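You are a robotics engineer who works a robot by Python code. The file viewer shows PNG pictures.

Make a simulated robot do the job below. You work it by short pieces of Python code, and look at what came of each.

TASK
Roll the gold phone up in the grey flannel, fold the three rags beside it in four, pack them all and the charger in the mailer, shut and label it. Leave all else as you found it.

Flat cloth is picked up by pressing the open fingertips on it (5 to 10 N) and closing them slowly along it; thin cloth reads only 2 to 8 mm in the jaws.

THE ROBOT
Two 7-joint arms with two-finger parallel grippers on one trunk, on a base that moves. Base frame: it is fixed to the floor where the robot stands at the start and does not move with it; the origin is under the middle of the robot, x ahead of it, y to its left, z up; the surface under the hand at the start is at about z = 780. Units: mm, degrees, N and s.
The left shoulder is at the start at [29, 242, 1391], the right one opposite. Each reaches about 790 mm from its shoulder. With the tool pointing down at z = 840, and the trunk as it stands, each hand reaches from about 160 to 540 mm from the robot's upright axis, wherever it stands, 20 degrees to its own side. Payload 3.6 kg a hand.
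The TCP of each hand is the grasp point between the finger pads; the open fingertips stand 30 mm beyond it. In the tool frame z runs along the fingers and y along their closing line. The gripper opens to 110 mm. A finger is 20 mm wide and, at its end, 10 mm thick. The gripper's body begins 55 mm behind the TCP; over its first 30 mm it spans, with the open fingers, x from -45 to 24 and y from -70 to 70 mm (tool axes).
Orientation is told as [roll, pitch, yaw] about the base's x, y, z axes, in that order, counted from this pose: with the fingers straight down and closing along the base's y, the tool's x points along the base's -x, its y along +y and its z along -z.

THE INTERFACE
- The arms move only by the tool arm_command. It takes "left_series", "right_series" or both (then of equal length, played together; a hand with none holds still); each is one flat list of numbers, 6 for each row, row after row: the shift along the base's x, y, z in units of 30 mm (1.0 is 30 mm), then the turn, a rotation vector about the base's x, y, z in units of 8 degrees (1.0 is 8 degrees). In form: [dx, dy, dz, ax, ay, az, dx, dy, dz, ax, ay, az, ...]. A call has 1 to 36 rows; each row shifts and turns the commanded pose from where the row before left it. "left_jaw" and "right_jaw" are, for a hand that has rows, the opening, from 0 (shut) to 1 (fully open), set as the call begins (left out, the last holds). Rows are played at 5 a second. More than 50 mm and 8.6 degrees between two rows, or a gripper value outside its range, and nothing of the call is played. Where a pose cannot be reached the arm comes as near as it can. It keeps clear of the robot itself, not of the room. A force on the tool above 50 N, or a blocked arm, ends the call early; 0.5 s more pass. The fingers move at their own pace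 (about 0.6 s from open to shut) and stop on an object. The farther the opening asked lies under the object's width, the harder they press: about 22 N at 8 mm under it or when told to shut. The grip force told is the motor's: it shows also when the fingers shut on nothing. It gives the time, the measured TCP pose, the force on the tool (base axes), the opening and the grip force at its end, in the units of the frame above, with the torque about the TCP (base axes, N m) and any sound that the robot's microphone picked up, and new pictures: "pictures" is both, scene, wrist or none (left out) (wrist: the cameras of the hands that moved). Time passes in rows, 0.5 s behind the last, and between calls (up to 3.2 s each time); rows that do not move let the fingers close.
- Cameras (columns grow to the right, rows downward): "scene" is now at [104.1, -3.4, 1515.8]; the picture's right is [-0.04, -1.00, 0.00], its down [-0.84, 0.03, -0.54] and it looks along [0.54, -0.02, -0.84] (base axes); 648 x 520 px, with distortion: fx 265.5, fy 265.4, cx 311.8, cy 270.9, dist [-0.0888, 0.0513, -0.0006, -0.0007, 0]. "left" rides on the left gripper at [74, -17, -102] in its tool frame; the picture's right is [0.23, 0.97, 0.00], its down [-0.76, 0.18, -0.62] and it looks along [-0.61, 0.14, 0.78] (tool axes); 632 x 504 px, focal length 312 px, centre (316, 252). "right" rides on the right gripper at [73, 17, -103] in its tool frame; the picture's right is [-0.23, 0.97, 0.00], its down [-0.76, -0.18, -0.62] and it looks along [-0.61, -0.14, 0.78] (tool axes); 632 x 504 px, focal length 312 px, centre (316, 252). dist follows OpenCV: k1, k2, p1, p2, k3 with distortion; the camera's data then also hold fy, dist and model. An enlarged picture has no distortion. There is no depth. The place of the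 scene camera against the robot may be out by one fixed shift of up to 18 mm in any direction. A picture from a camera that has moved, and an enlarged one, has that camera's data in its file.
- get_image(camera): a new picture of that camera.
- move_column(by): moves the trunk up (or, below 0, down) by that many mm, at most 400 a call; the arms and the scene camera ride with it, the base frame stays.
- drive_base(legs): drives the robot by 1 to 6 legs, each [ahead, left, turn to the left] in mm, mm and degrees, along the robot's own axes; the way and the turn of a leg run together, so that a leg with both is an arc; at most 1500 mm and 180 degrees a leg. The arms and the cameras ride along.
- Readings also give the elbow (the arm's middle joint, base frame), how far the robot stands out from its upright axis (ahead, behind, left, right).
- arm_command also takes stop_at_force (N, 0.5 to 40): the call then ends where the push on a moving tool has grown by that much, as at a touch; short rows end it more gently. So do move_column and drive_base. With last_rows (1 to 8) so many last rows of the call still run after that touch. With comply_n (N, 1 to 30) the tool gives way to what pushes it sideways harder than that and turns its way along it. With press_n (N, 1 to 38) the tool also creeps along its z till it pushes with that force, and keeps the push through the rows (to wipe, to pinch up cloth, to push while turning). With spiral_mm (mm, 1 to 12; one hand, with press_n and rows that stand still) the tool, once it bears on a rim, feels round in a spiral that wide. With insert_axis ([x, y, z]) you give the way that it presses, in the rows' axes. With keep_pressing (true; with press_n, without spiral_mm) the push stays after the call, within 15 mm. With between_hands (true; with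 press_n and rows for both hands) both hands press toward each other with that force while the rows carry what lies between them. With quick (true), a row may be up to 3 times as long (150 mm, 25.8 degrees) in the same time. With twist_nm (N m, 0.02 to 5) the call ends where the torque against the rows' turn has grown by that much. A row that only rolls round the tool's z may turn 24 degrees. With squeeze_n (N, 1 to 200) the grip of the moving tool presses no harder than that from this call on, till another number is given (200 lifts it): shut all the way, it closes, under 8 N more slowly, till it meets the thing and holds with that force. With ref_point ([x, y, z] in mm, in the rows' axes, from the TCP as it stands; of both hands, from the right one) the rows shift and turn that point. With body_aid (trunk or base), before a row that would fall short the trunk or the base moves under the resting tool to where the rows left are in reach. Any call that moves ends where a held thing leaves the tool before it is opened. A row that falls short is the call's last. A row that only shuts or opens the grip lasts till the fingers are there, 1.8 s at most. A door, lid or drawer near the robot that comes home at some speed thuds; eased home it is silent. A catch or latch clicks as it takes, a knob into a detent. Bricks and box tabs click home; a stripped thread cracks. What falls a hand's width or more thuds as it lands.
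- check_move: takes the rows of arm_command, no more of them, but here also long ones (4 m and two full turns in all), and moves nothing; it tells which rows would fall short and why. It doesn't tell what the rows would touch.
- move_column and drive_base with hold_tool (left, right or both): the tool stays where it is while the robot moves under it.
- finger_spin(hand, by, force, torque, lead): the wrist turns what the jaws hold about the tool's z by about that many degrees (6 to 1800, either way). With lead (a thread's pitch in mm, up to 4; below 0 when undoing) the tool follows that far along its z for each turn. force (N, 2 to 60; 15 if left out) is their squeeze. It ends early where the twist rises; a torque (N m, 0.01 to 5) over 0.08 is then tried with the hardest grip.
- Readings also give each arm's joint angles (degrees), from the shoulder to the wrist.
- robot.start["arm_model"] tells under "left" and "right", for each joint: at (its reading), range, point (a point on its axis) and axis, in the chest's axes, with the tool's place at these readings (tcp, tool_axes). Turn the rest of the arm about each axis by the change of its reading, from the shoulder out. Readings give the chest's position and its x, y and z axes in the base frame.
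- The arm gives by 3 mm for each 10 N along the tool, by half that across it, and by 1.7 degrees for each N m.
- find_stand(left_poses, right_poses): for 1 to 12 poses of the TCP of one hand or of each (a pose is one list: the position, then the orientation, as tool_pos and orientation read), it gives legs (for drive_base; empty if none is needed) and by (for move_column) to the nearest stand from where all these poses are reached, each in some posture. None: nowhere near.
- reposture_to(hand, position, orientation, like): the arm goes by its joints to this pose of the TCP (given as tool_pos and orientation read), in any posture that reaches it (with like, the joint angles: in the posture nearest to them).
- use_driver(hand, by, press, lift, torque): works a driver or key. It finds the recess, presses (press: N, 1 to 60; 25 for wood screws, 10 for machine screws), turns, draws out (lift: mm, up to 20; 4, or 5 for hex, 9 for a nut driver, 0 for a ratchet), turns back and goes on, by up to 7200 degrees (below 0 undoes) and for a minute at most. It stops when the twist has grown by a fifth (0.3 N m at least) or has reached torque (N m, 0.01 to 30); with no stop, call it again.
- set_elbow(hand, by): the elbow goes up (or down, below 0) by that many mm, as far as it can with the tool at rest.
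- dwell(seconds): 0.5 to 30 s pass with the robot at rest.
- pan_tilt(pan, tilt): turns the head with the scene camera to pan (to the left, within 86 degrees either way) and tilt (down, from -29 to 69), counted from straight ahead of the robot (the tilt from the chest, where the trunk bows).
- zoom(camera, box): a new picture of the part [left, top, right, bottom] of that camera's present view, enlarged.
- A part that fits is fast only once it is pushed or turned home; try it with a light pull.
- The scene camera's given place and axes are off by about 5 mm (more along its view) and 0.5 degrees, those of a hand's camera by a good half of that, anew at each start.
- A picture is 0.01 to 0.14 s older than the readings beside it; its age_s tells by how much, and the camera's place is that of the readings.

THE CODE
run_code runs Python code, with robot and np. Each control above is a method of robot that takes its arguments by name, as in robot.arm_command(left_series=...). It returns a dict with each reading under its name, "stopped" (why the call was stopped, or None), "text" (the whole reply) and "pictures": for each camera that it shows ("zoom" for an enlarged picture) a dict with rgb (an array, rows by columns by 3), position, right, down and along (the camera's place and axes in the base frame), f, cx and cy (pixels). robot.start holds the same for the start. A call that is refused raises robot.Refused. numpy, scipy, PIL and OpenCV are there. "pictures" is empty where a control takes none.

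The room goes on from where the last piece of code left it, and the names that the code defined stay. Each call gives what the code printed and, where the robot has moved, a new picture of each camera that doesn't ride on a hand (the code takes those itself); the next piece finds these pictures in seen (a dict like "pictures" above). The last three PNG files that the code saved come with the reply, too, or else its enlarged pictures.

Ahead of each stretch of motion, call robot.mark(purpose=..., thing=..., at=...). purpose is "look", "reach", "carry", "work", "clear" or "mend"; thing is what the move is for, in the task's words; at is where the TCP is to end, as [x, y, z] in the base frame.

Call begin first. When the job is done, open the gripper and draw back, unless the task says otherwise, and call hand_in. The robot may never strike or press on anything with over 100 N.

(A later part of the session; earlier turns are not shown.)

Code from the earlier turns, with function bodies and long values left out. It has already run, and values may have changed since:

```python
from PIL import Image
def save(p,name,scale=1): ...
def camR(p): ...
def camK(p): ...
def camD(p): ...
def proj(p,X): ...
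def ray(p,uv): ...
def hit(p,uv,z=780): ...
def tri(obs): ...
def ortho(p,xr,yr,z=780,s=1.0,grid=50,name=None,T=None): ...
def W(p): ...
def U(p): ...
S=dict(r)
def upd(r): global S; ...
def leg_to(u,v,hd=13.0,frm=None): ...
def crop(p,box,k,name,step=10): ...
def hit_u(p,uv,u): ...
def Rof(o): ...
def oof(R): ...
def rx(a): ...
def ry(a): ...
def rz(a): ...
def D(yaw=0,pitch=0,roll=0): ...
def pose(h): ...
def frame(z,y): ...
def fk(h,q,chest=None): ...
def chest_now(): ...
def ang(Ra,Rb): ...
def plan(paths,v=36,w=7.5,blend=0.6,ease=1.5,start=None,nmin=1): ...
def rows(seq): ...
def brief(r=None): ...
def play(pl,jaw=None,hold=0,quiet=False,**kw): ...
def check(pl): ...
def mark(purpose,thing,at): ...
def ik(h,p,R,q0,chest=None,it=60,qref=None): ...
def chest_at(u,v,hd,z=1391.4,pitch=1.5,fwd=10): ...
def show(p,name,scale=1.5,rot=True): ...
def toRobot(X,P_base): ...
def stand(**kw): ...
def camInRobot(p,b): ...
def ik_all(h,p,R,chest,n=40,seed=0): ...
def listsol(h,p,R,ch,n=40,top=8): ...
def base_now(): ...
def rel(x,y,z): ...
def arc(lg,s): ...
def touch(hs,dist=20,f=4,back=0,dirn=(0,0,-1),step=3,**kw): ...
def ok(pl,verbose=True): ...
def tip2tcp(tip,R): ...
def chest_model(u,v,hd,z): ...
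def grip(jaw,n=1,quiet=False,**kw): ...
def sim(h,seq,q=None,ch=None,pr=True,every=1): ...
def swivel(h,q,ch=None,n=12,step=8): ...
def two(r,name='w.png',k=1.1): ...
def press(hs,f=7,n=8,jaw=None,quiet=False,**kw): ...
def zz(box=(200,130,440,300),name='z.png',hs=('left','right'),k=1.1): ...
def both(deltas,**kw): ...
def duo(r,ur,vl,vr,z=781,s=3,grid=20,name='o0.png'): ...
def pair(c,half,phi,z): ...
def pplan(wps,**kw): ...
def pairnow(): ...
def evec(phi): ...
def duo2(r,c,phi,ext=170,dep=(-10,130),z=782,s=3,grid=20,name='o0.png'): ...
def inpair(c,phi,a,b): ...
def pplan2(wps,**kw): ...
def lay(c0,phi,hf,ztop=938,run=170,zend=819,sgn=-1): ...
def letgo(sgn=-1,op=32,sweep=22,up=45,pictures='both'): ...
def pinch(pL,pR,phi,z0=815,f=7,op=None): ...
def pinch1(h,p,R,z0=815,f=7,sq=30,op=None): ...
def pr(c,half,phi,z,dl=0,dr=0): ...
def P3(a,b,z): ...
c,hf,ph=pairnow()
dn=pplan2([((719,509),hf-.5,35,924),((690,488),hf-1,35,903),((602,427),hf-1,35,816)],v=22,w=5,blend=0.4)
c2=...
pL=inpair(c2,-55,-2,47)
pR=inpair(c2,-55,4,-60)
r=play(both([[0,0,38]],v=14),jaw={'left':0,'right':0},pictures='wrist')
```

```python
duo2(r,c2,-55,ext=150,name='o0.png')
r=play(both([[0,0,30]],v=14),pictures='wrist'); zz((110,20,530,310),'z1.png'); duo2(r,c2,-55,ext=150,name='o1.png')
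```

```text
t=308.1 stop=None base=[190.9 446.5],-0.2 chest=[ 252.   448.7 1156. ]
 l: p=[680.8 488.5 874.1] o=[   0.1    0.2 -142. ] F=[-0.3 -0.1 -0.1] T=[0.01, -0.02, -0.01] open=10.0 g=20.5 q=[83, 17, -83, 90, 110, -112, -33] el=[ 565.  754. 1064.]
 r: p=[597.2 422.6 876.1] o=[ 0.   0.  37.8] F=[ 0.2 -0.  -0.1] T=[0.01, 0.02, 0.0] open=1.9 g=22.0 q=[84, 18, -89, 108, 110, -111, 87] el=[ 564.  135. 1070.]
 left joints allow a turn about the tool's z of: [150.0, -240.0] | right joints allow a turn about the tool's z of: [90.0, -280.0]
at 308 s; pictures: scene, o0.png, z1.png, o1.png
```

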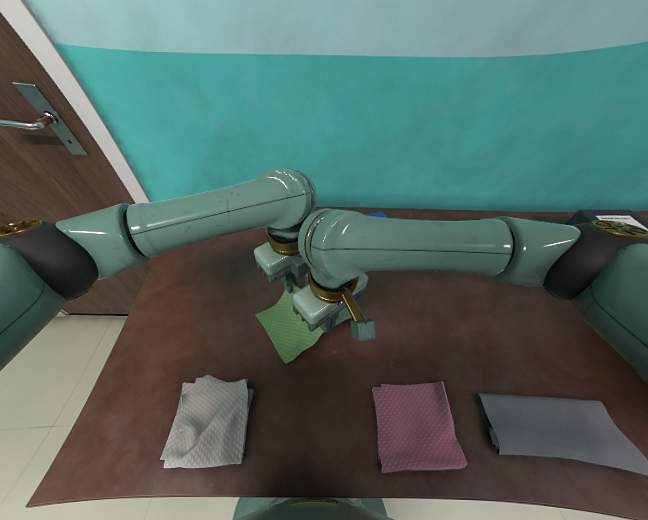

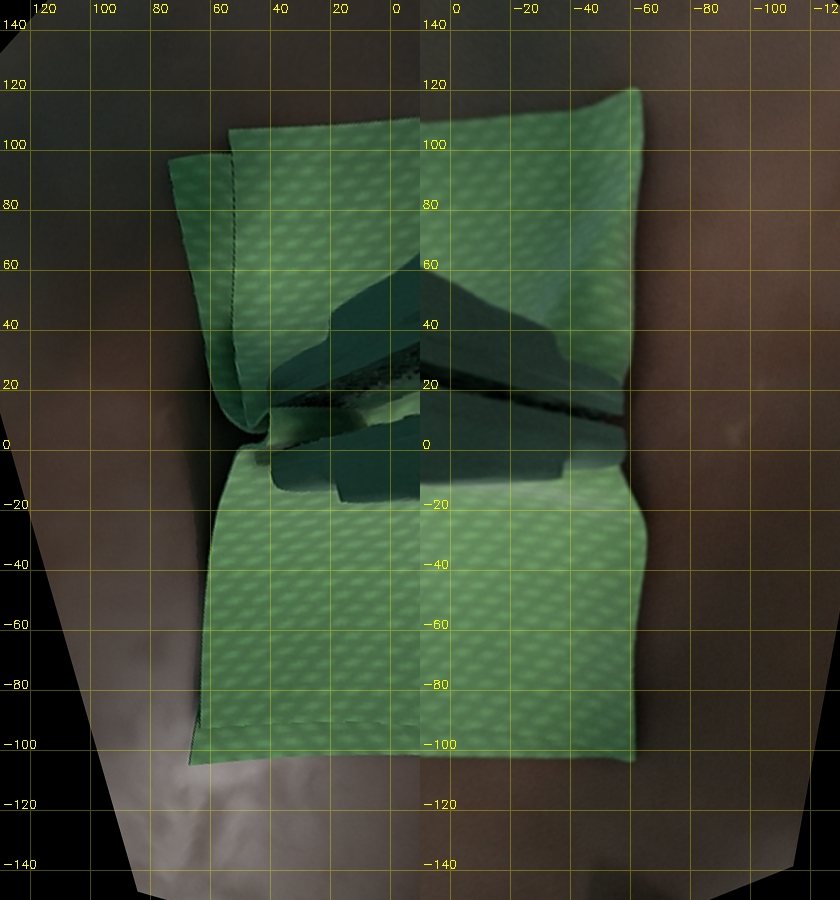

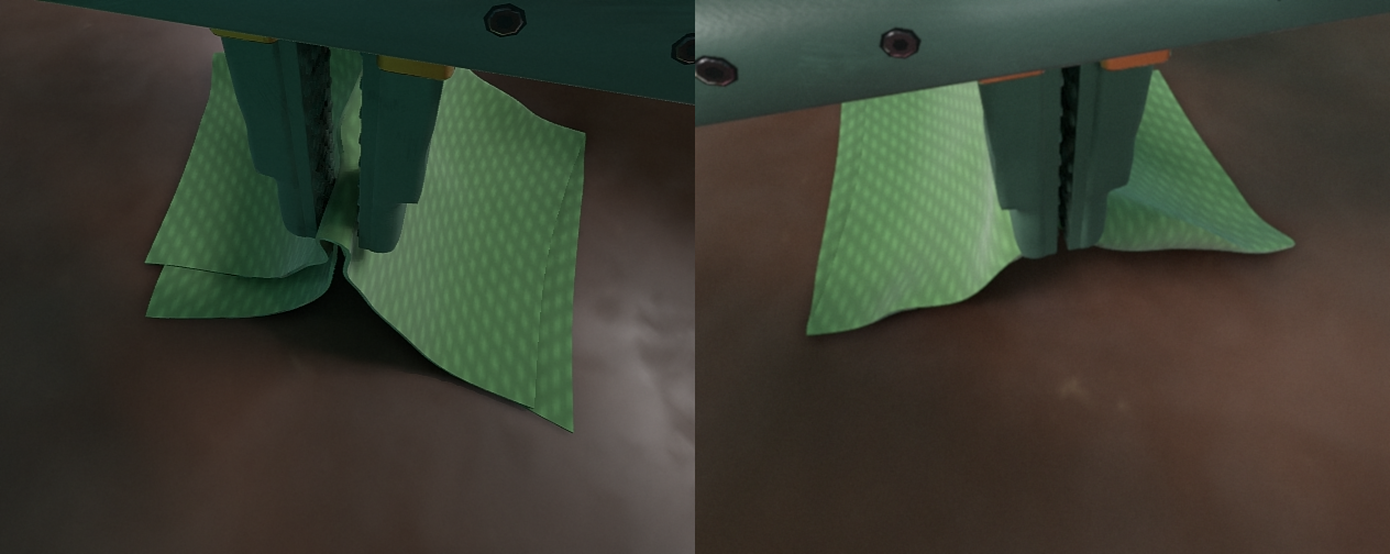

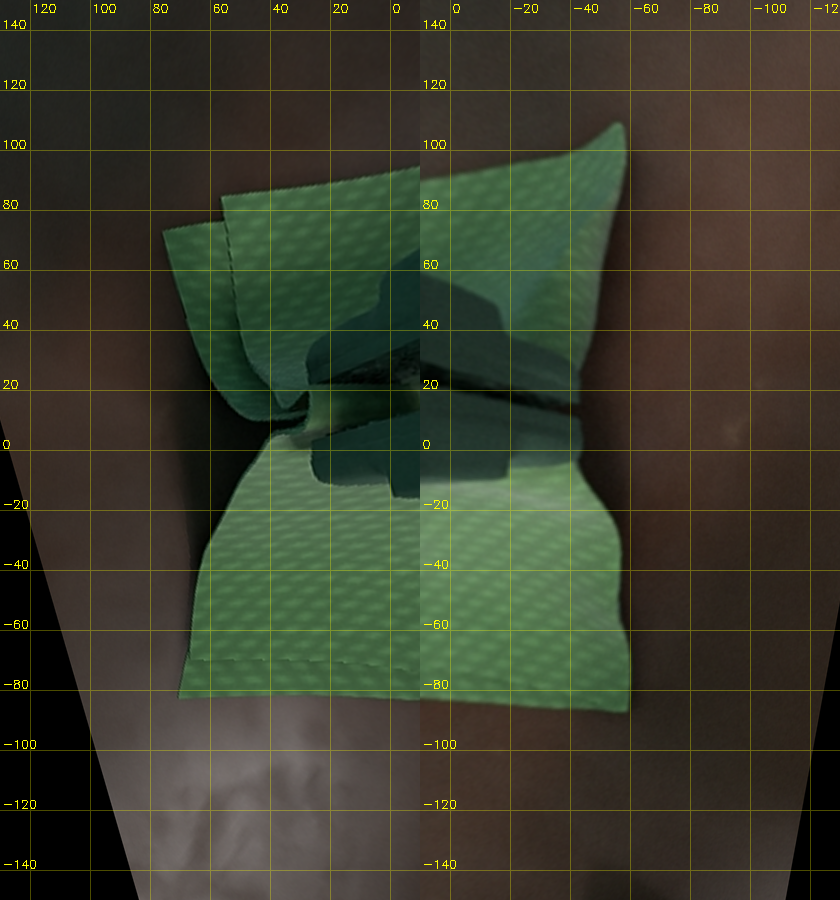

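```python
c,hf,ph=pairnow(); print(c,hf,ph)
up=pplan2([(c[:2]+[3,0],hf,ph+5,898),((700,450),hf,0,938)],v=24,w=6)
print(ok(up))
```

```text
[639.  455.5 875.1] 53.23976427445938 -51.7858621270834
True
at 308 s; pictures: scene
```

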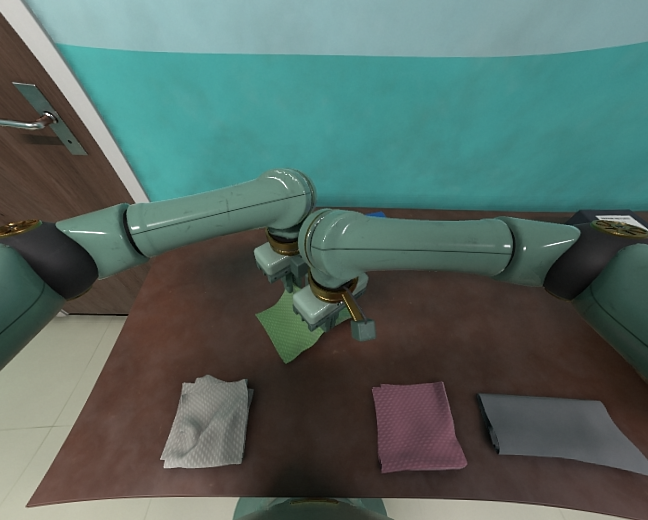

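```python
mark('work','green rag',(700,450,938))
r=play(up,jaw={'left':0,'right':0},pictures='both')
two(r)
```

```text
t=310.7 stop=None base=[190.9 446.5],-0.2 chest=[ 252.   448.7 1156. ]
 l: p=[700.  503.4 938. ] o=[  0.1   0.  -90.2] F=[ 0.1 -0.2 -0.2] T=[0.02, 0.01, 0.01] open=10.0 g=21.3 q=[96, 19, -89, 90, 121, -108, 15] el=[ 575.  765. 1134.]
 r: p=[699.9 396.1 938.3] o=[ 0.2  0.  90.2] F=[-0.1 -0.1  0.1] T=[0.04, 0.0, -0.01] open=1.9 g=22.3 q=[85, 17, -74, 89, 120, -127, 23] el=[ 569.  143. 1080.]
 left joints allow a turn about the tool's z of: [210.0, -170.0] | right joints allow a turn about the tool's z of: [200.0, -210.0]
at 311 s; pictures: scene, w.png
```

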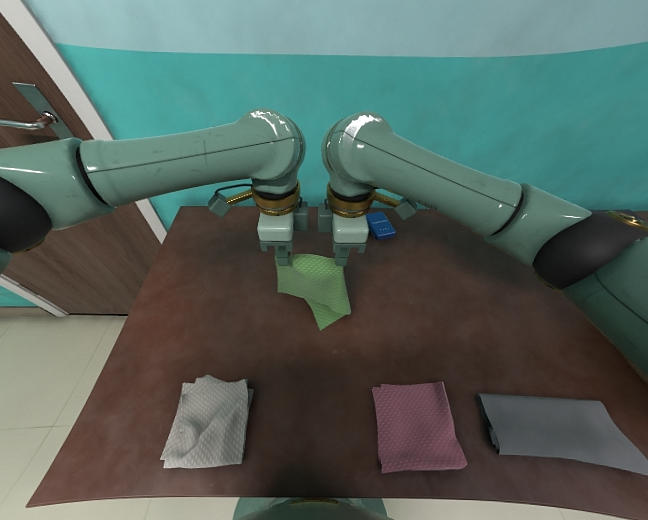

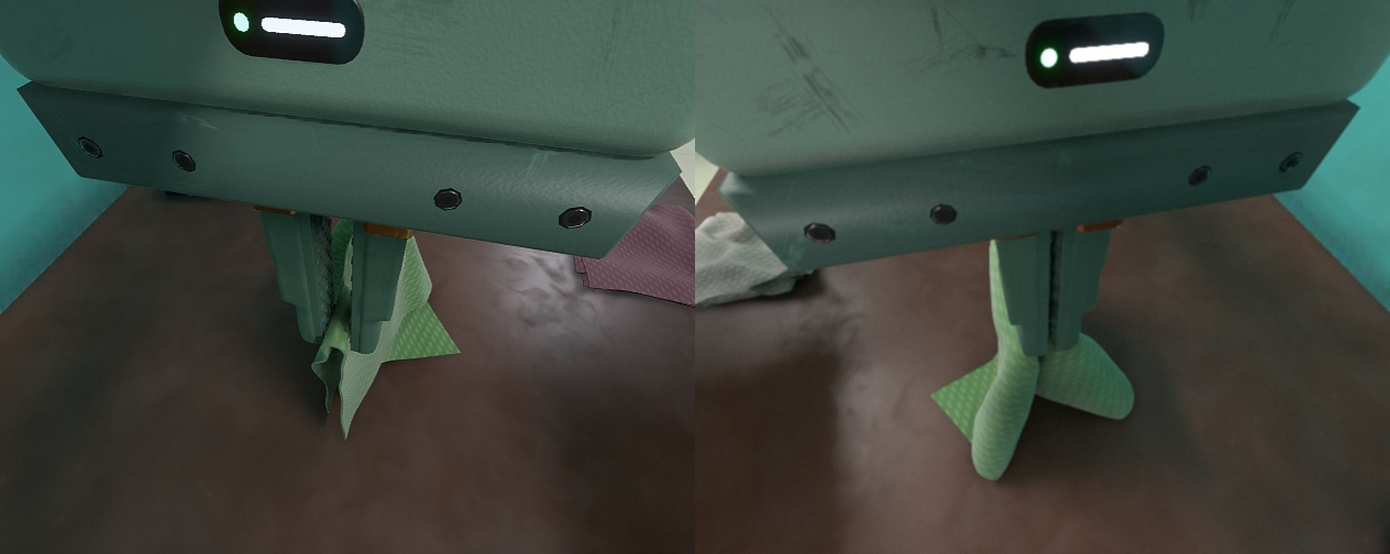

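```python
zz((200,40,440,260),name='z.png')
z=robot.zoom(camera='scene',box=[240,220,390,350]); save(z['pictures']['zoom'],'z2.png') if False else Image.fromarray(z['pictures']['zoom']['rgb'].astype(np.uint8)).resize((1100,950)).save('z2.png')
```

```text
at 312 s; pictures: z.png, z2.png
```

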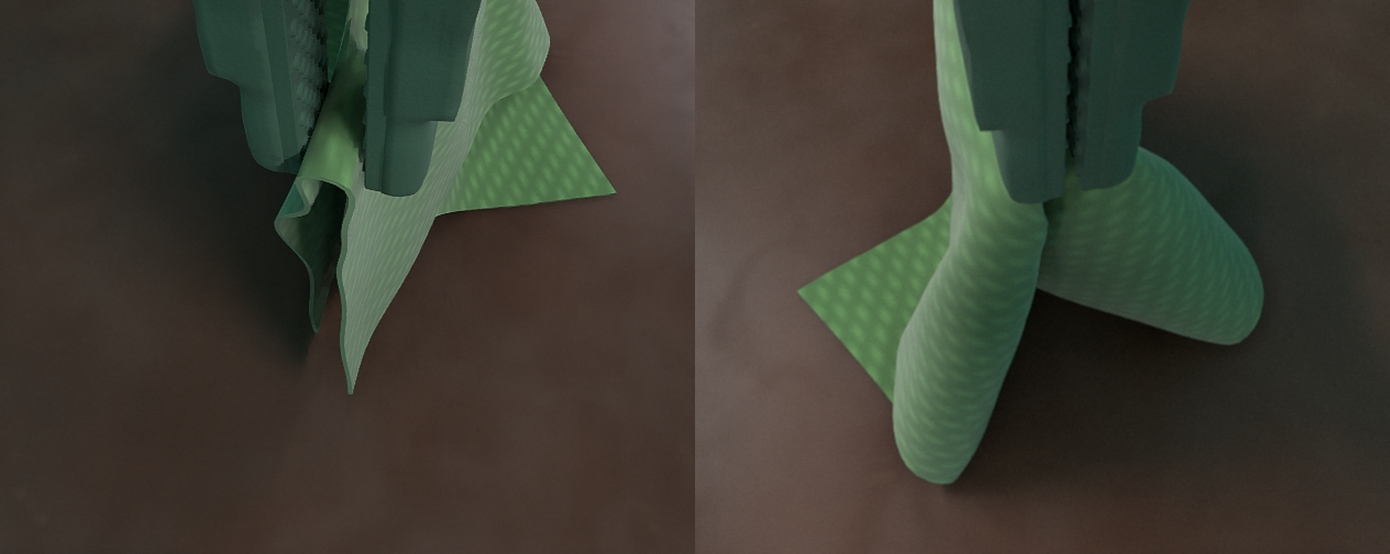

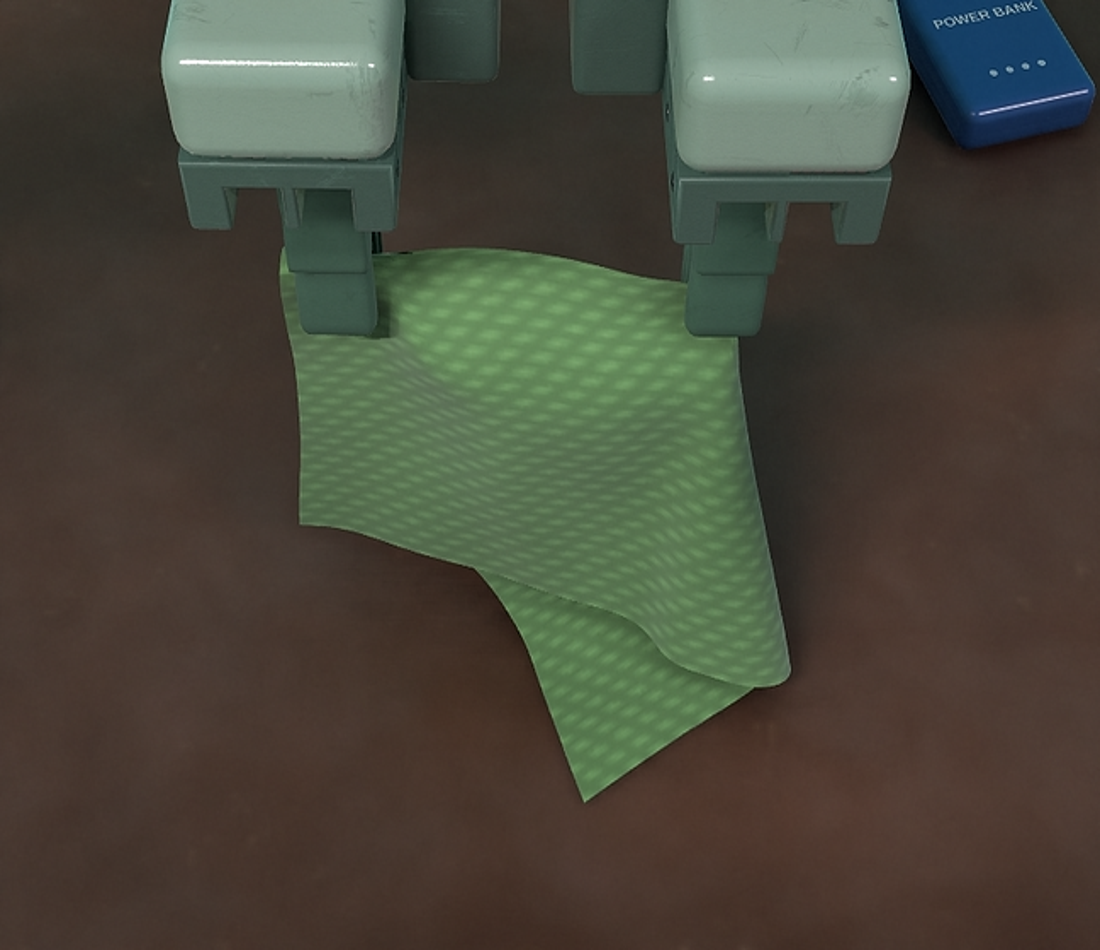

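```python
pl=plan({'left':[([700,600,938],D(-90)),([700,745,885],D(-90))],'right':[([700,396,945],D(90)),([700,440,945],D(90))]},v=22)
print(ok(pl))
if ok(pl):
    mark('mend','green rag',(700,745,885))
    r=play(pl,jaw={'left':0,'right':44},pictures='both')
    two(r)
    z=robot.zoom(camera='scene',box=[130,230,380,400]); Image.fromarray(z['pictures']['zoom']['rgb'].astype(np.uint8)).resize((1250,850)).save('z2.png')
```

```text
True
t=314.8 stop=None base=[190.9 446.5],-0.2 chest=[ 252.   448.8 1156. ]
 l: p=[699.9 745.8 884.8] o=[  0.    0.1 -89.8] F=[ 0.  -0.3  0.2] T=[0.03, 0.0, 0.0] open=10.0 g=20.5 q=[86, 54, -84, 98, 113, -103, -13] el=[ 474.  924. 1103.]
 r: p=[699.9 440.2 944.6] o=[-0.1  0.  90.1] F=[-0.  -0.1 -0.1] T=[0.01, -0.0, 0.01] open=44.0 g=0.1 q=[87, 10, -75, 83, 119, -126, 24] el=[ 577.  182. 1089.]
 left joints allow a turn about the tool's z of: [160.0, -190.0] | right joints allow a turn about the tool's z of: [190.0, -210.0]
at 315 s; pictures: scene, w.png, z2.png
```

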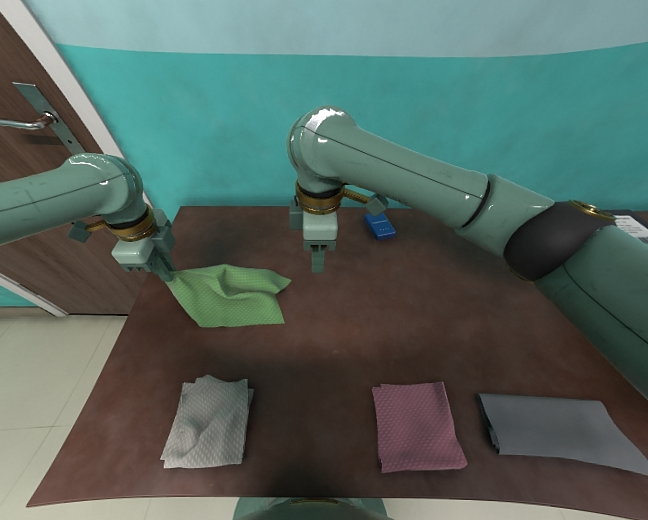

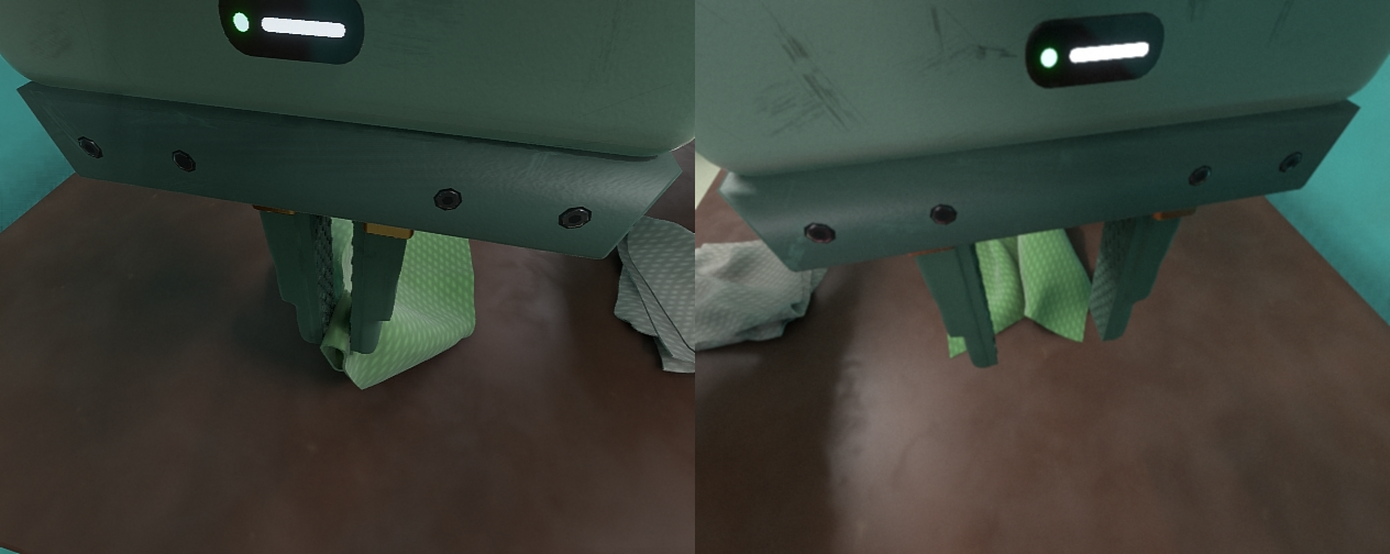

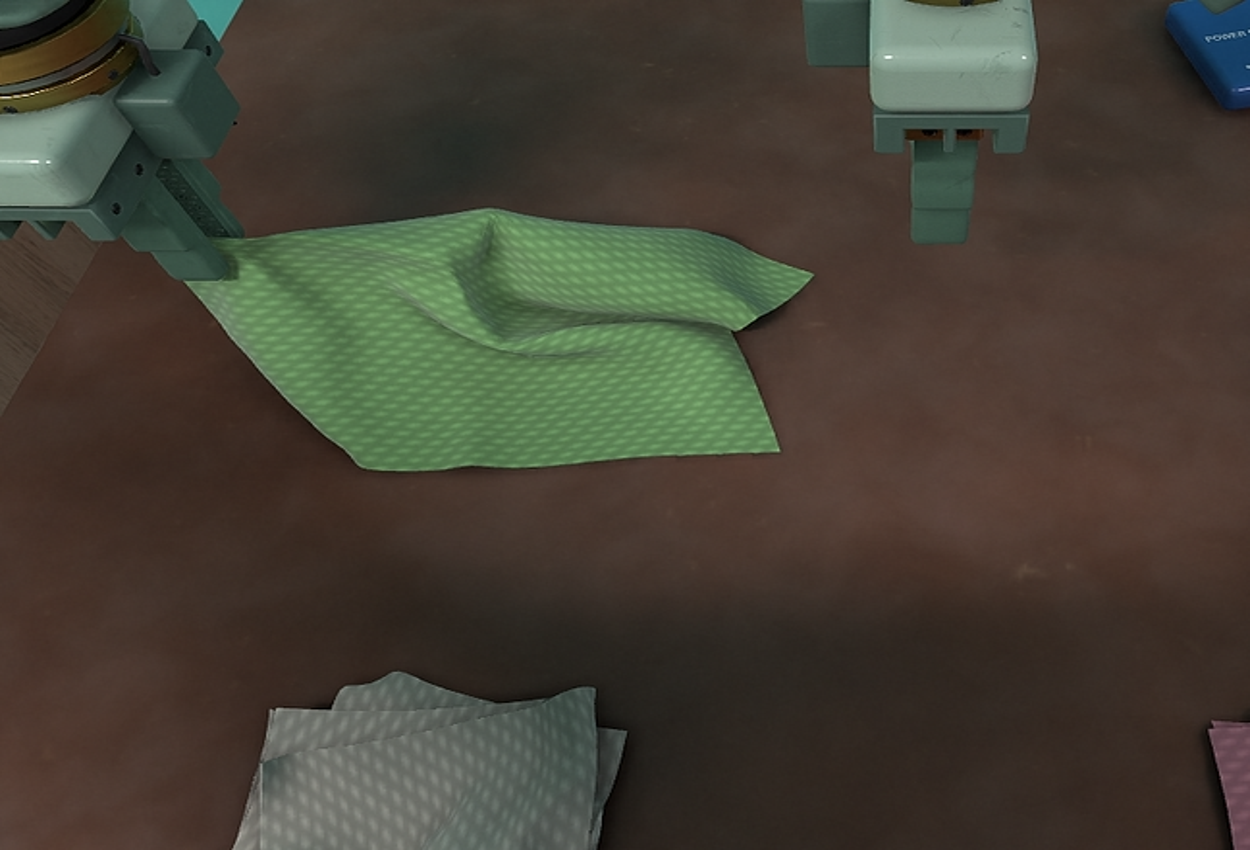

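```python
zr=robot.zoom(camera='right',box=[250,150,430,320])['pictures']['zoom']
zs=robot.zoom(camera='scene',box=[230,245,320,340])['pictures']['zoom']
print(zr['rgb'].shape,zs['rgb'].shape)
a=ortho(zr,(600,830),(460,580),z=782,s=4,grid=20,T=W); b_=ortho(zs,(600,830),(460,580),z=782,s=4,grid=20,T=W)
Image.fromarray(np.hstack([a,b_])).save('o0.png')
Image.fromarray(zr['rgb'][::-1,::-1].astype(np.uint8)).resize((zr['rgb'].shape[1]*2,zr['rgb'].shape[0]*2)).save('z.png')
Image.fromarray(zs['rgb'].astype(np.uint8)).resize((zs['rgb'].shape[1]*2,zs['rgb'].shape[0]*2)).save('z2.png')
```

```text
(504, 632, 3) (520, 648, 3)
at 315 s; pictures: o0.png, z.png, z2.png
```

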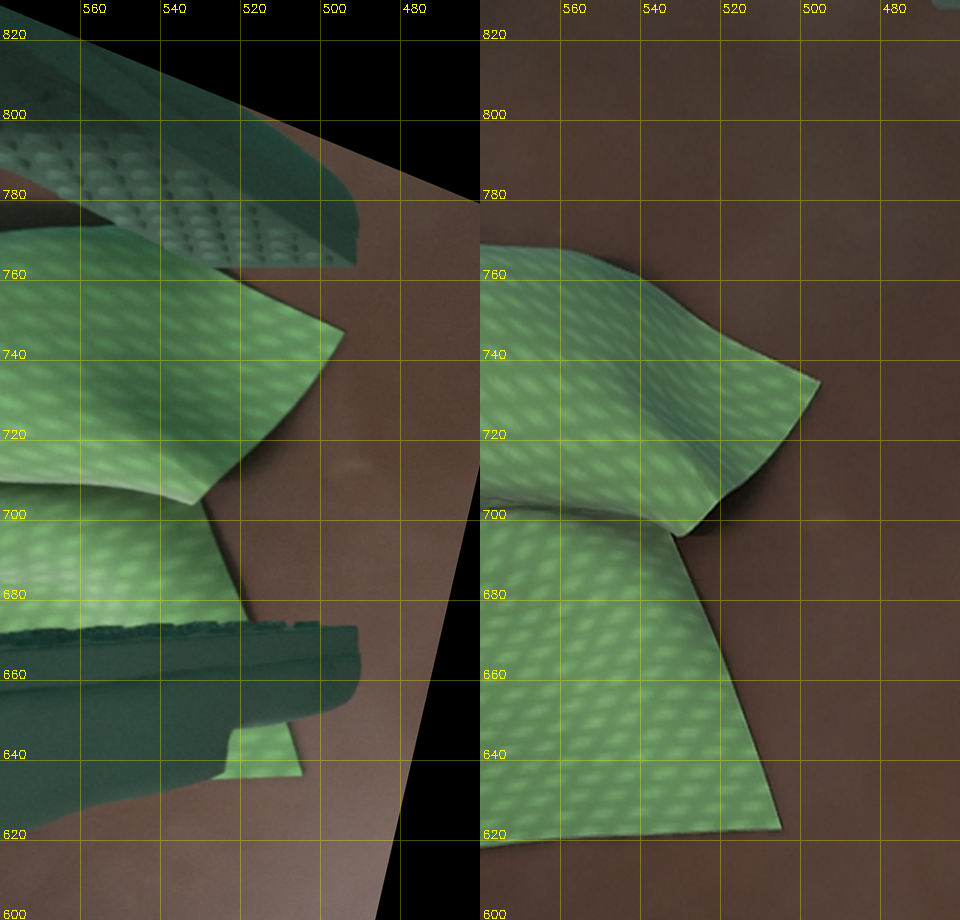

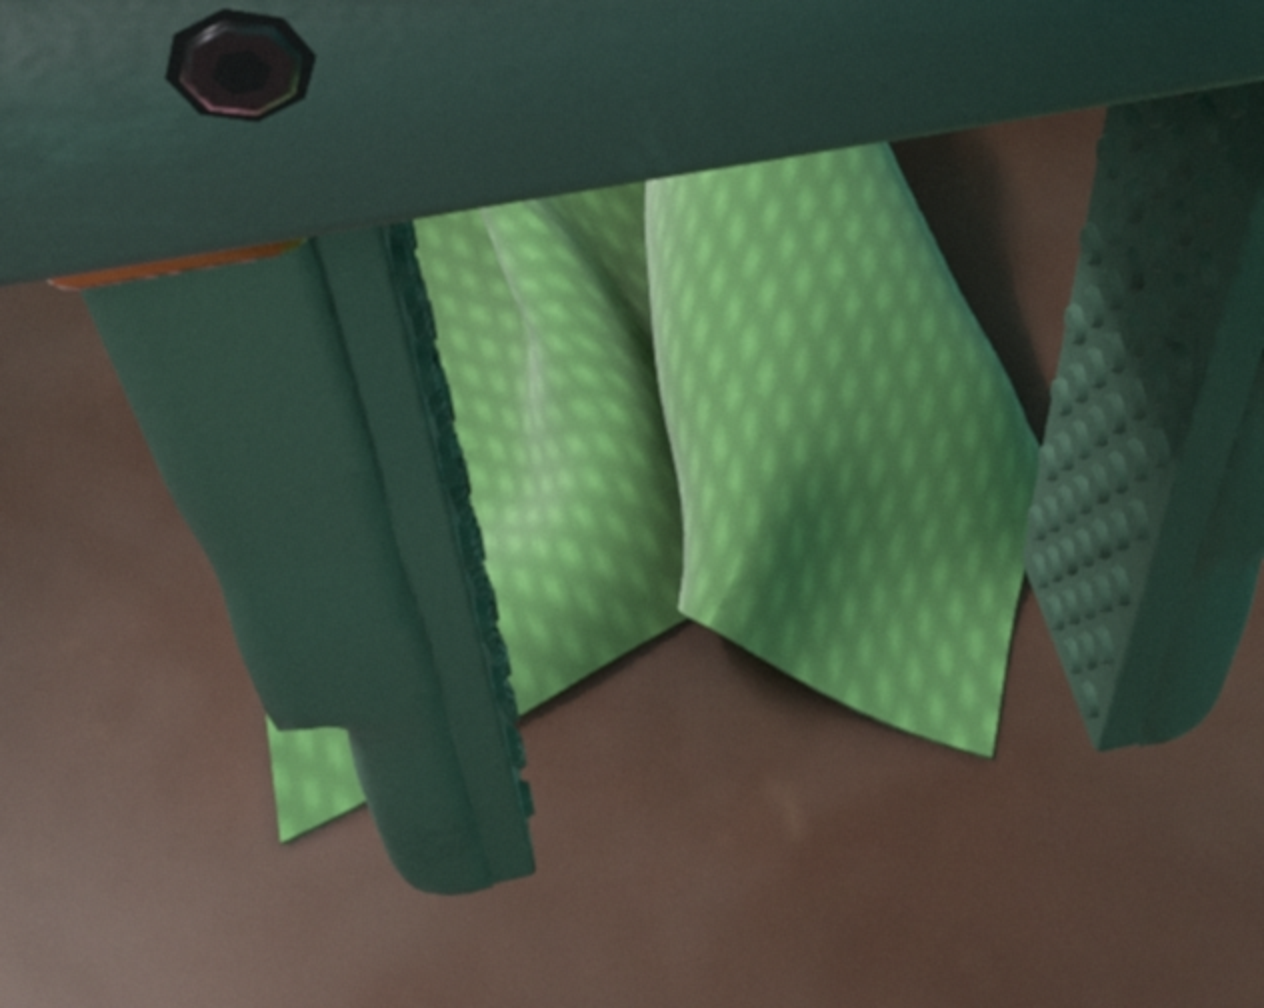

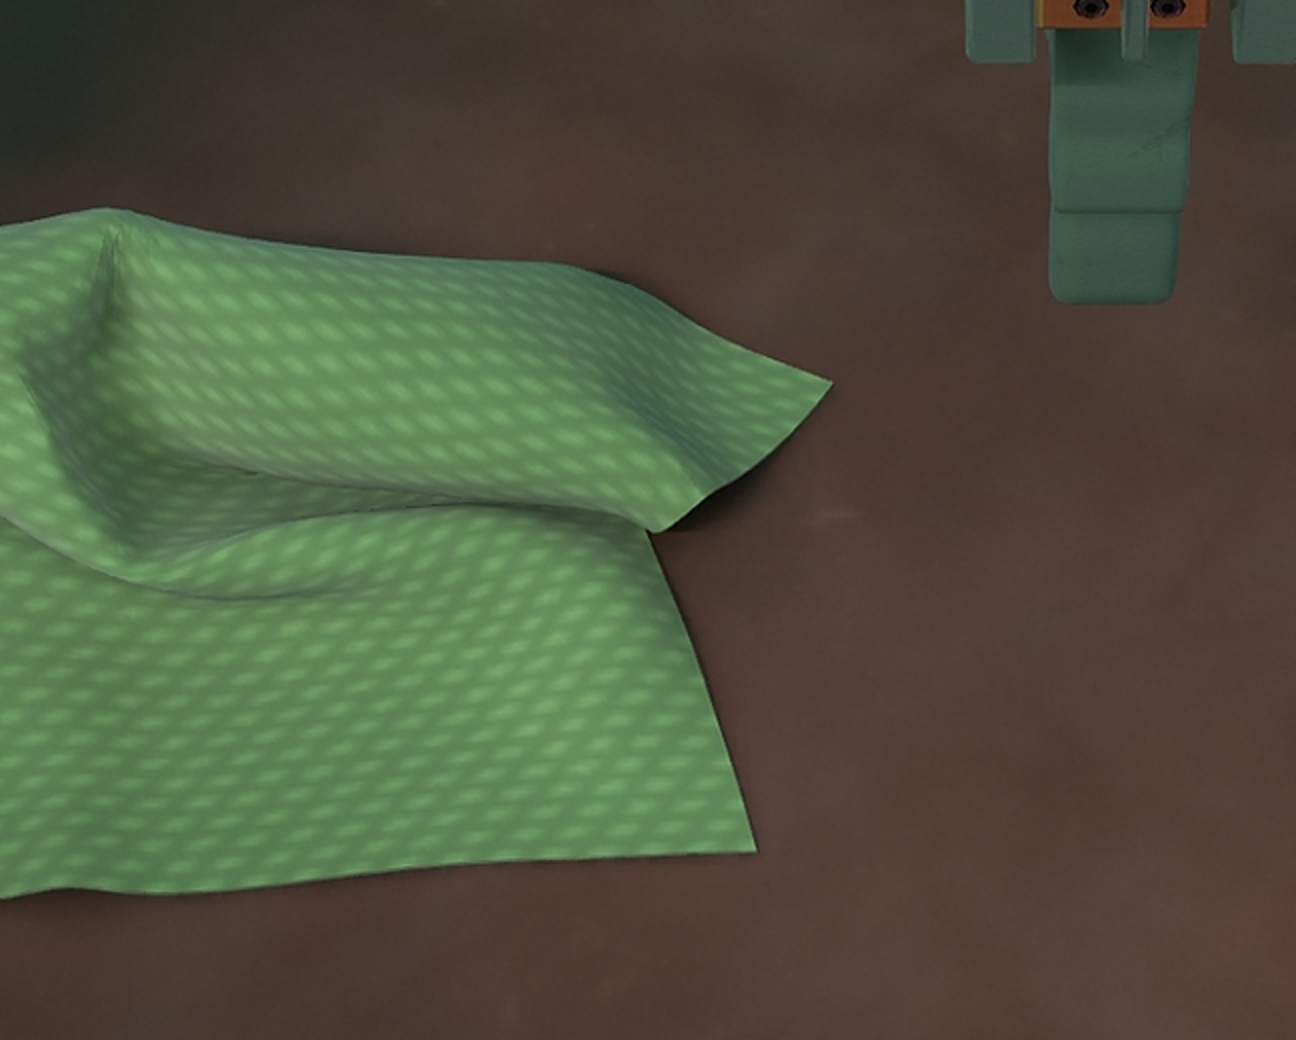

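```python
R=D(90)
pl=plan({'right':[([742,512,850],R),([744,515,815],R)]},v=[30,16],blend=0.4)
print(ok(pl))
w=plan({'right':[([868,572,812],R)]},v=16,start={'right':(np.array([744,515,812.]),R)})
tst=plan({'right':[([744,515,815],R),([868,572,812],R)]},v=40); print(ok(tst))
print(sim('right',tst['right'],every=3))
```

```text
True
right hand would fall short: row 6, 7, 8, 9 (row 6: joint 2 at its end (1 is at the shoulder); short by 29.0 mm and 0.0 degrees; no clear posture reaches the last pose from here; it does with the base 71.0 mm ahead and 71.0 to the left and the trunk moved by -150.0; with body_aid the robot looks for a place from which the rows are in reach)
False
[704. 446. 934.] [  86.    8.  -75.   81.  117. -125.   23.] 0 el [ 575.  190. 1081.]
[737. 501. 840.] [  77.   -8.  -72.   53.   95. -111.    2.] 0 el [ 555.  276. 1039.]
[824. 552. 813.] [ 95. -21. -52.   4.  66. -74. -46.] 185 el [ 555.  340. 1147.]
[868. 572. 812.] [ 168.  145.   99.    4.   89. -106. -170.] 1208 el [172.  52. 899.]
[ 168.   145.    98.5    4.    89.4 -105.9 -170. ]
at 315 s; pictures: scene
```

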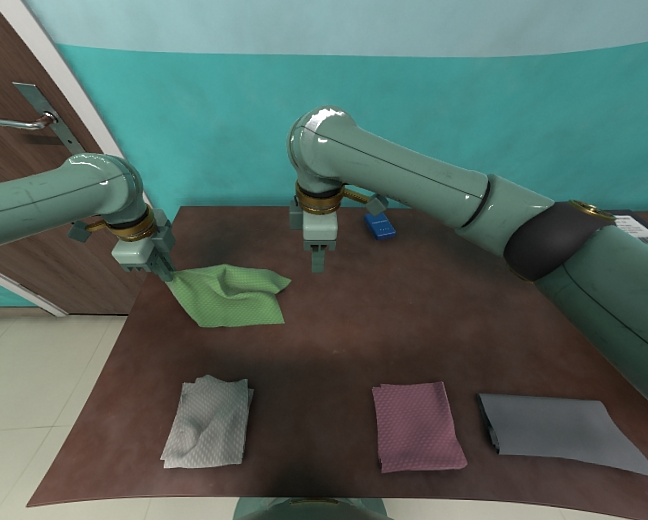

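```python
ch=chest_model(191,621,0,1156)
q=S['right_joint angles']
for v in np.linspace(446,621,6):
    q,e,a,P=ik('right',*pose('right'),q,chest_model(191,v,0,1156))
print(q.round(),e)
ql=S['left_joint angles']
for v in np.linspace(446,621,6):
    ql,e,a,P=ik('left',*pose('left'),ql,chest_model(191,v,0,1156))
print(ql.round(),e)
Rw=D(90,-12)
tst=plan({'right':[(tip2tcp([744,515,783],Rw),Rw),(tip2tcp([856,556,783],Rw),Rw),([758,563,850],D(90)),([758,563,812],D(90))]},v=30)
q=sim('right',tst['right'],q=q,ch=ch,every=2)
```

```text
[  81.   36.  -69.   97.  122. -127.   12.] 0.008849801273995813
[  88.   29.  -89.   92.  113. -104.    6.] 0.008438604530408143
[702. 445. 937.] [  80.   35.  -69.   97.  120. -126.   12.] 0 el [ 522.  221. 1076.]
[715. 471. 891.] [  73.   30.  -67.   94.  105. -121.    8.] 0 el [ 522.  245. 1040.]
[729. 498. 843.] [  67.   25.  -66.   89.   90. -113.    3.] 0 el [ 519.  272. 1007.]
[759. 522. 813.] [  65.   18.  -66.   78.   80. -105.   -5.] 0 el [524. 309. 995.]
[812. 542. 812.] [ 70.   7. -65.  56.  77. -98. -17.] 0 el [ 544.  365. 1015.]
[831. 557. 819.] [ 74.  -0. -64.  41.  77. -95. -24.] 0 el [ 553.  406. 1036.]
[782. 561. 840.] [  72.    5.  -62.   57.   89. -113.   -9.] 0 el [ 548.  378. 1023.]
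[758. 563. 821.] [  69.    6.  -62.   61.   91. -115.   -6.] 0 el [ 541.  372. 1009.]
[758. 563. 812.] [  68.    6.  -62.   60.   89. -114.   -7.] 0 el [ 539.  373. 1005.]
at 315 s; pictures: none, as the robot has not moved
```

```python
mark('mend','green rag',(744,515,812))
r=upd(robot.drive_base(legs=[leg_to(191,621)],hold_tool='both')); brief(r)
Rw=D(90,-12)
p0=tip2tcp([744,515,785],Rw)
pl=plan({'right':[(p0+[-3,-3,35],Rw),(p0,Rw)]},v=[30,16],blend=0.4)
if not r['stopped'] and ok(pl):
    play(pl,jaw={'right':0},quiet=True)
    r=press(['right'],5,3,pictures='wrist')
    two(r)
```

```text
t=321.9 stop=stopped in leg 1: the robot was blocked (the scanner: something stands in the base's way); the commanded pose is now the measured one base=[187.  621.8],0.1 chest=[ 252.   616.3 1156. ]
 l: p=[700.4 748.4 885.6] o=[  0.1  -0.2 -89.6] F=[ 0.2 -0.3 -0.1] T=[0.03, 0.03, 0.0] open=10.0 g=20.2 q=[89, 31, -88, 95, 113, -104, 7] el=[ 547.  995. 1098.]
 r: p=[699.9 443.7 944.8] o=[-0.2 -0.1 89.9] F=[-0.  -0.1  0.1] T=[0.01, 0.02, 0.02] open=44.0 g=0.0 q=[82, 36, -69, 99, 123, -128, 15] el=[ 531.  214. 1081.]
 stops so far: 1 | stopped in leg 1: the robot was blocked (the scanner: something stands in the base's way); the commanded pose is now the measured one
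at 322 s; pictures: scene
```

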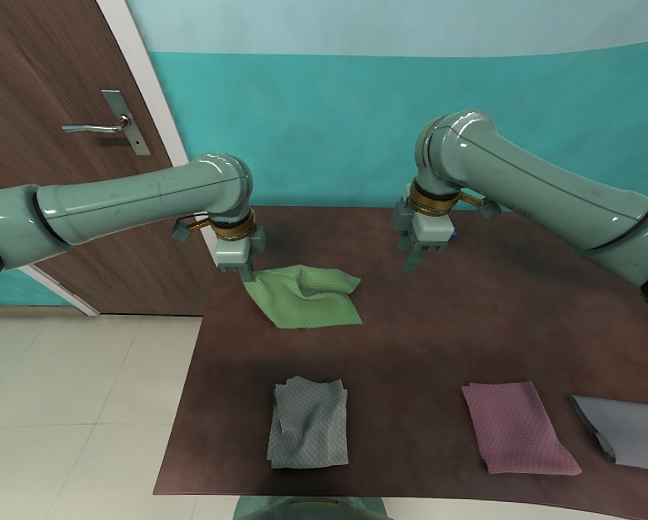

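```python
zs=robot.zoom(camera='scene',box=[230,240,380,345])['pictures']['zoom']
ortho(zs,(590,860),(460,780),z=782,s=3,grid=20,T=W,name='o0.png')
p0=tip2tcp([744,516,785],Rw)
pl=plan({'right':[(p0+[-3,-3,35],Rw),(p0,Rw)]},v=[30,16],blend=0.4)
if ok(pl):
    play(pl,jaw={'right':0},quiet=True)
    r=press(['right'],5,3,pictures='wrist')
    two(r)
```

```text
t=324.7 stop=None base=[187.  621.8],0.1 chest=[ 251.1  616.5 1156.3]
 l: p=[699.9 748.5 885.9] o=[  0.1  -0.2 -89.6] F=[ 0.2 -0.3  0. ] T=[0.03, 0.02, 0.0] open=10.0 g=21.1 q=[89, 31, -88, 95, 113, -104, 7] el=[ 547.  995. 1098.]
 r: p=[738.2 516.4 813.5] o=[-12.   -0.2  90. ] F=[-1.5 -0.7  6.1] T=[0.06, 0.07, 0.03] open=0.0 g=16.6 q=[66, 22, -68, 87, 82, -107, 2] el=[524. 284. 992.]
 left_mean force: [0.29, -0.17, -0.06] | right_mean force: [-0.45, -0.55, 2.94] | right joints allow a turn about the tool's z of: [170.0, -170.0] | stops so far: 1
at 325 s; pictures: scene, o0.png, w.png
```

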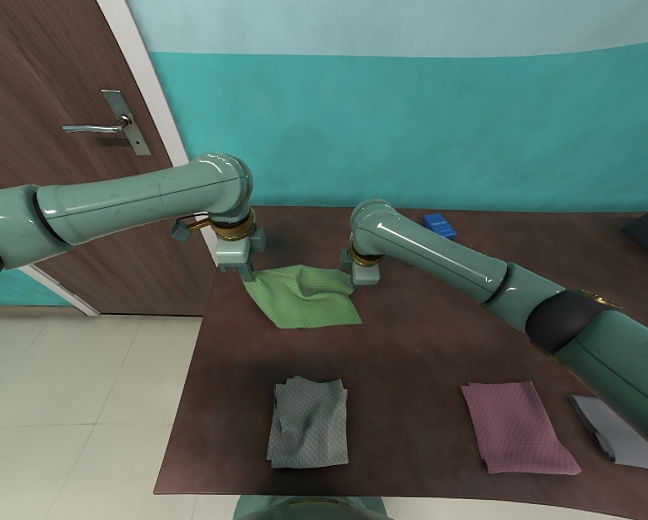

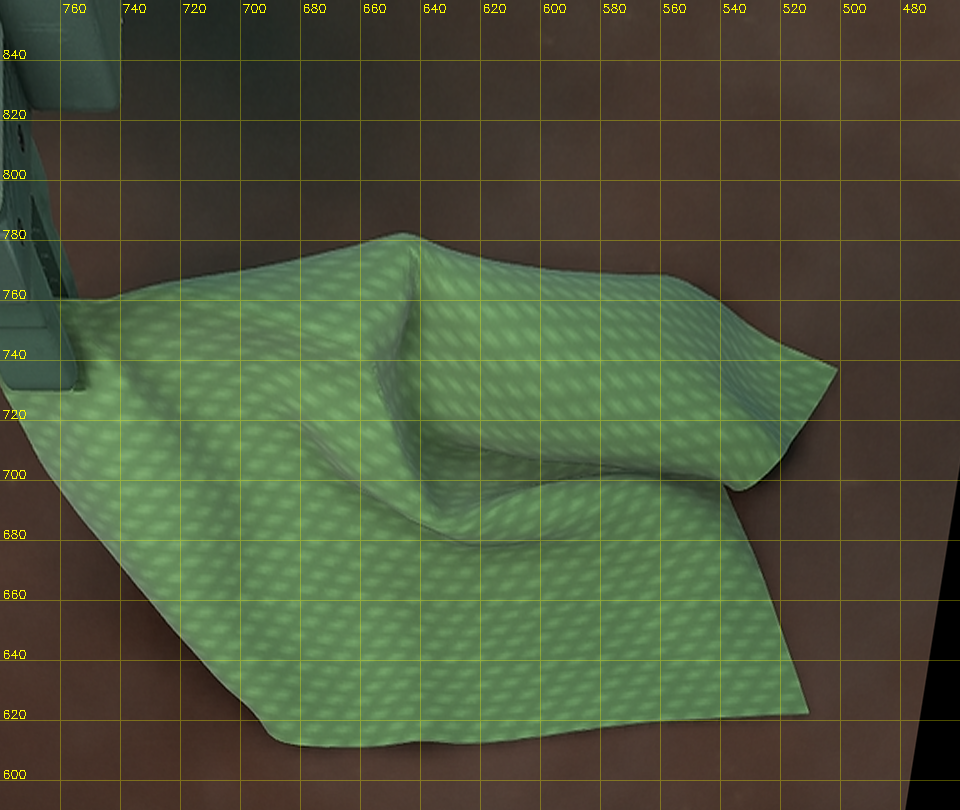

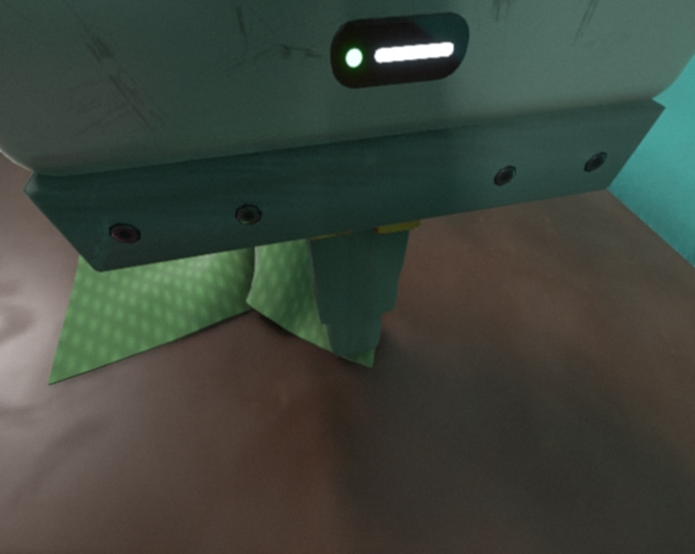

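```python
p,R=pose('right')
pl=plan({'right':[(p+[114,42,0],R)]},v=16)
if ok(pl):
    r=play(pl,press_n=4,pictures='wrist')
    two(r)
    zs=robot.zoom(camera='scene',box=[230,225,380,345])['pictures']['zoom']
    ortho(zs,(590,900),(460,780),z=782,s=3,grid=20,T=W,name='o0.png')
```

```text
t=327.2 stop=None base=[187.  621.8],0.1 chest=[ 252.1  616.6 1156.1]
 l: p=[700.4 748.4 885.7] o=[  0.1  -0.2 -89.7] F=[ 0.4 -0.2  0. ] T=[0.03, 0.04, 0.0] open=10.0 g=19.8 q=[89, 31, -88, 95, 113, -104, 7] el=[ 547.  995. 1098.]
 r: p=[852.  558.3 814.9] o=[-11.9  -0.1  89.9] F=[-0.2 -0.1  0.1] T=[0.02, -0.04, 0.02] open=0.0 g=16.5 q=[77, -3, -65, 34, 76, -89, -29] el=[ 562.  419. 1044.]
 right joints allow a turn about the tool's z of: [200.0, -140.0] | stops so far: 1
at 327 s; pictures: scene, w.png, o0.png
```

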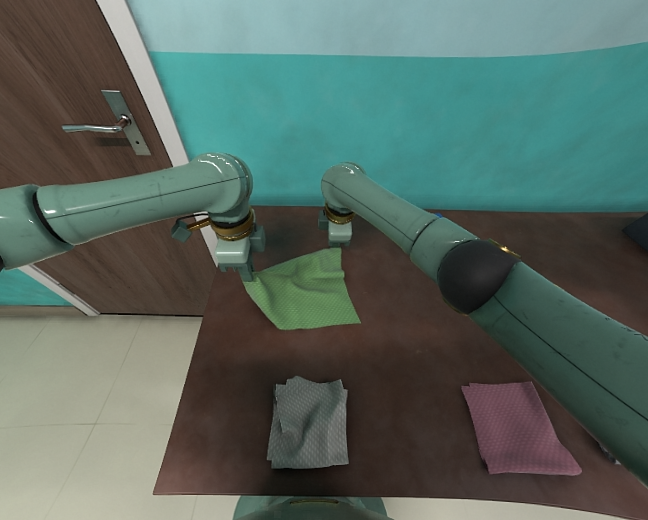

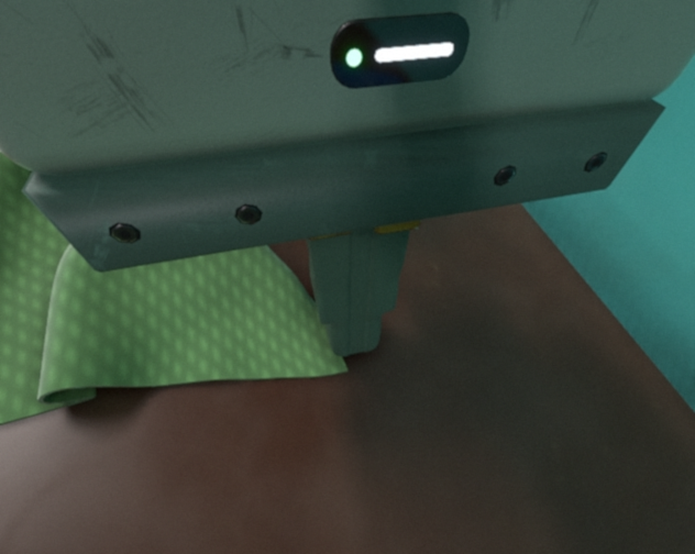

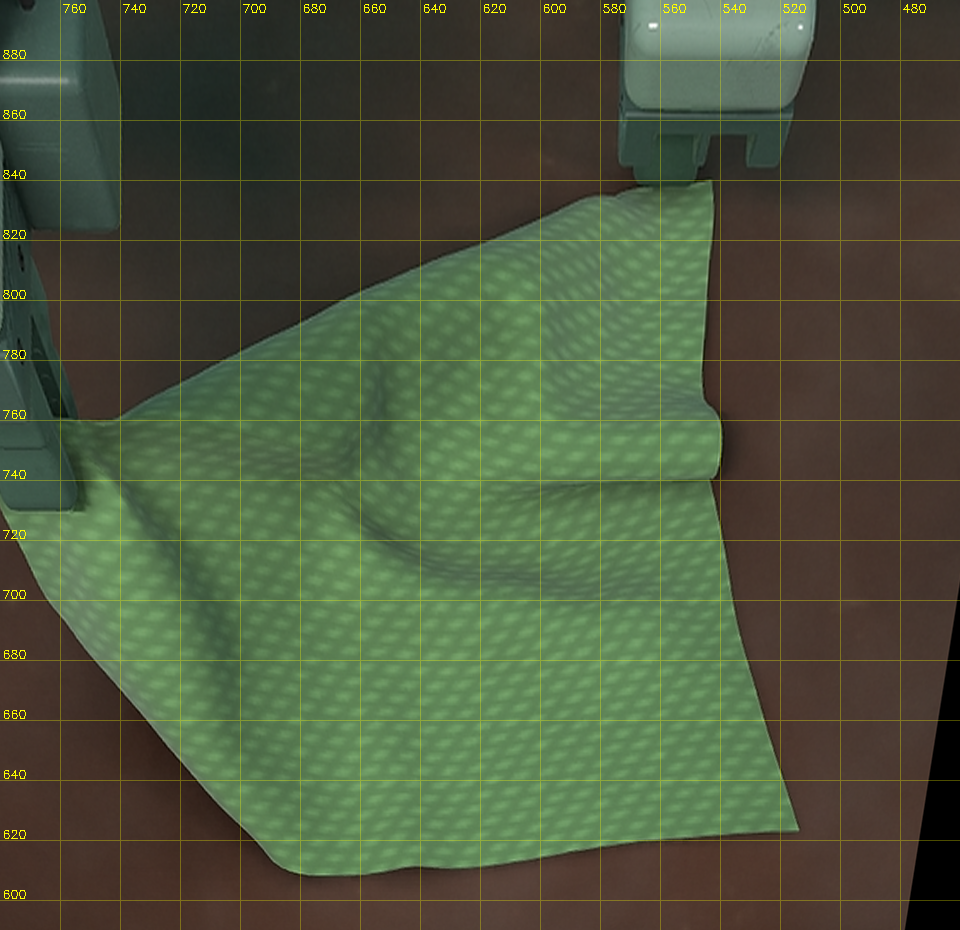

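```python
a0=ortho(r['pictures']['right'],(680,880),(500,600),z=782,s=4,grid=20,T=W)
pl=plan({'right':[([835,556,845],Rw),([742,556,856],D(95))]},v=[24,28])
if ok(pl):
    mark('mend','green rag',(742,556,812))
    r=play(pl,jaw={'right':54},pictures='wrist')
    a=ortho(r['pictures']['right'],(610,870),(490,600),z=782,s=4,grid=20,T=W,name='o1.png')
    Image.fromarray(a0).save('o0.png'); two(r)
```

```text
t=329.8 stop=None base=[187.  621.8],0.1 chest=[ 252.   616.5 1156.1]
 l: p=[700.4 748.5 885.7] o=[  0.1  -0.2 -89.6] F=[ 0.1 -0.1 -0.2] T=[0.01, 0.01, 0.0] open=10.0 g=20.4 q=[89, 31, -88, 95, 113, -104, 7] el=[ 547.  995. 1098.]
 r: p=[741.4 556.5 856.3] o=[ 0.   0.  95.3] F=[ 0.1 -0.2  0.1] T=[0.03, 0.01, 0.0] open=54.0 g=0.0 q=[72, 12, -65, 74, 101, -122, 1] el=[ 552.  338. 1019.]
 right joints allow a turn about the tool's z of: [170.0, -170.0] | stops so far: 1
at 330 s; pictures: scene, o1.png, o0.png, w.png
```

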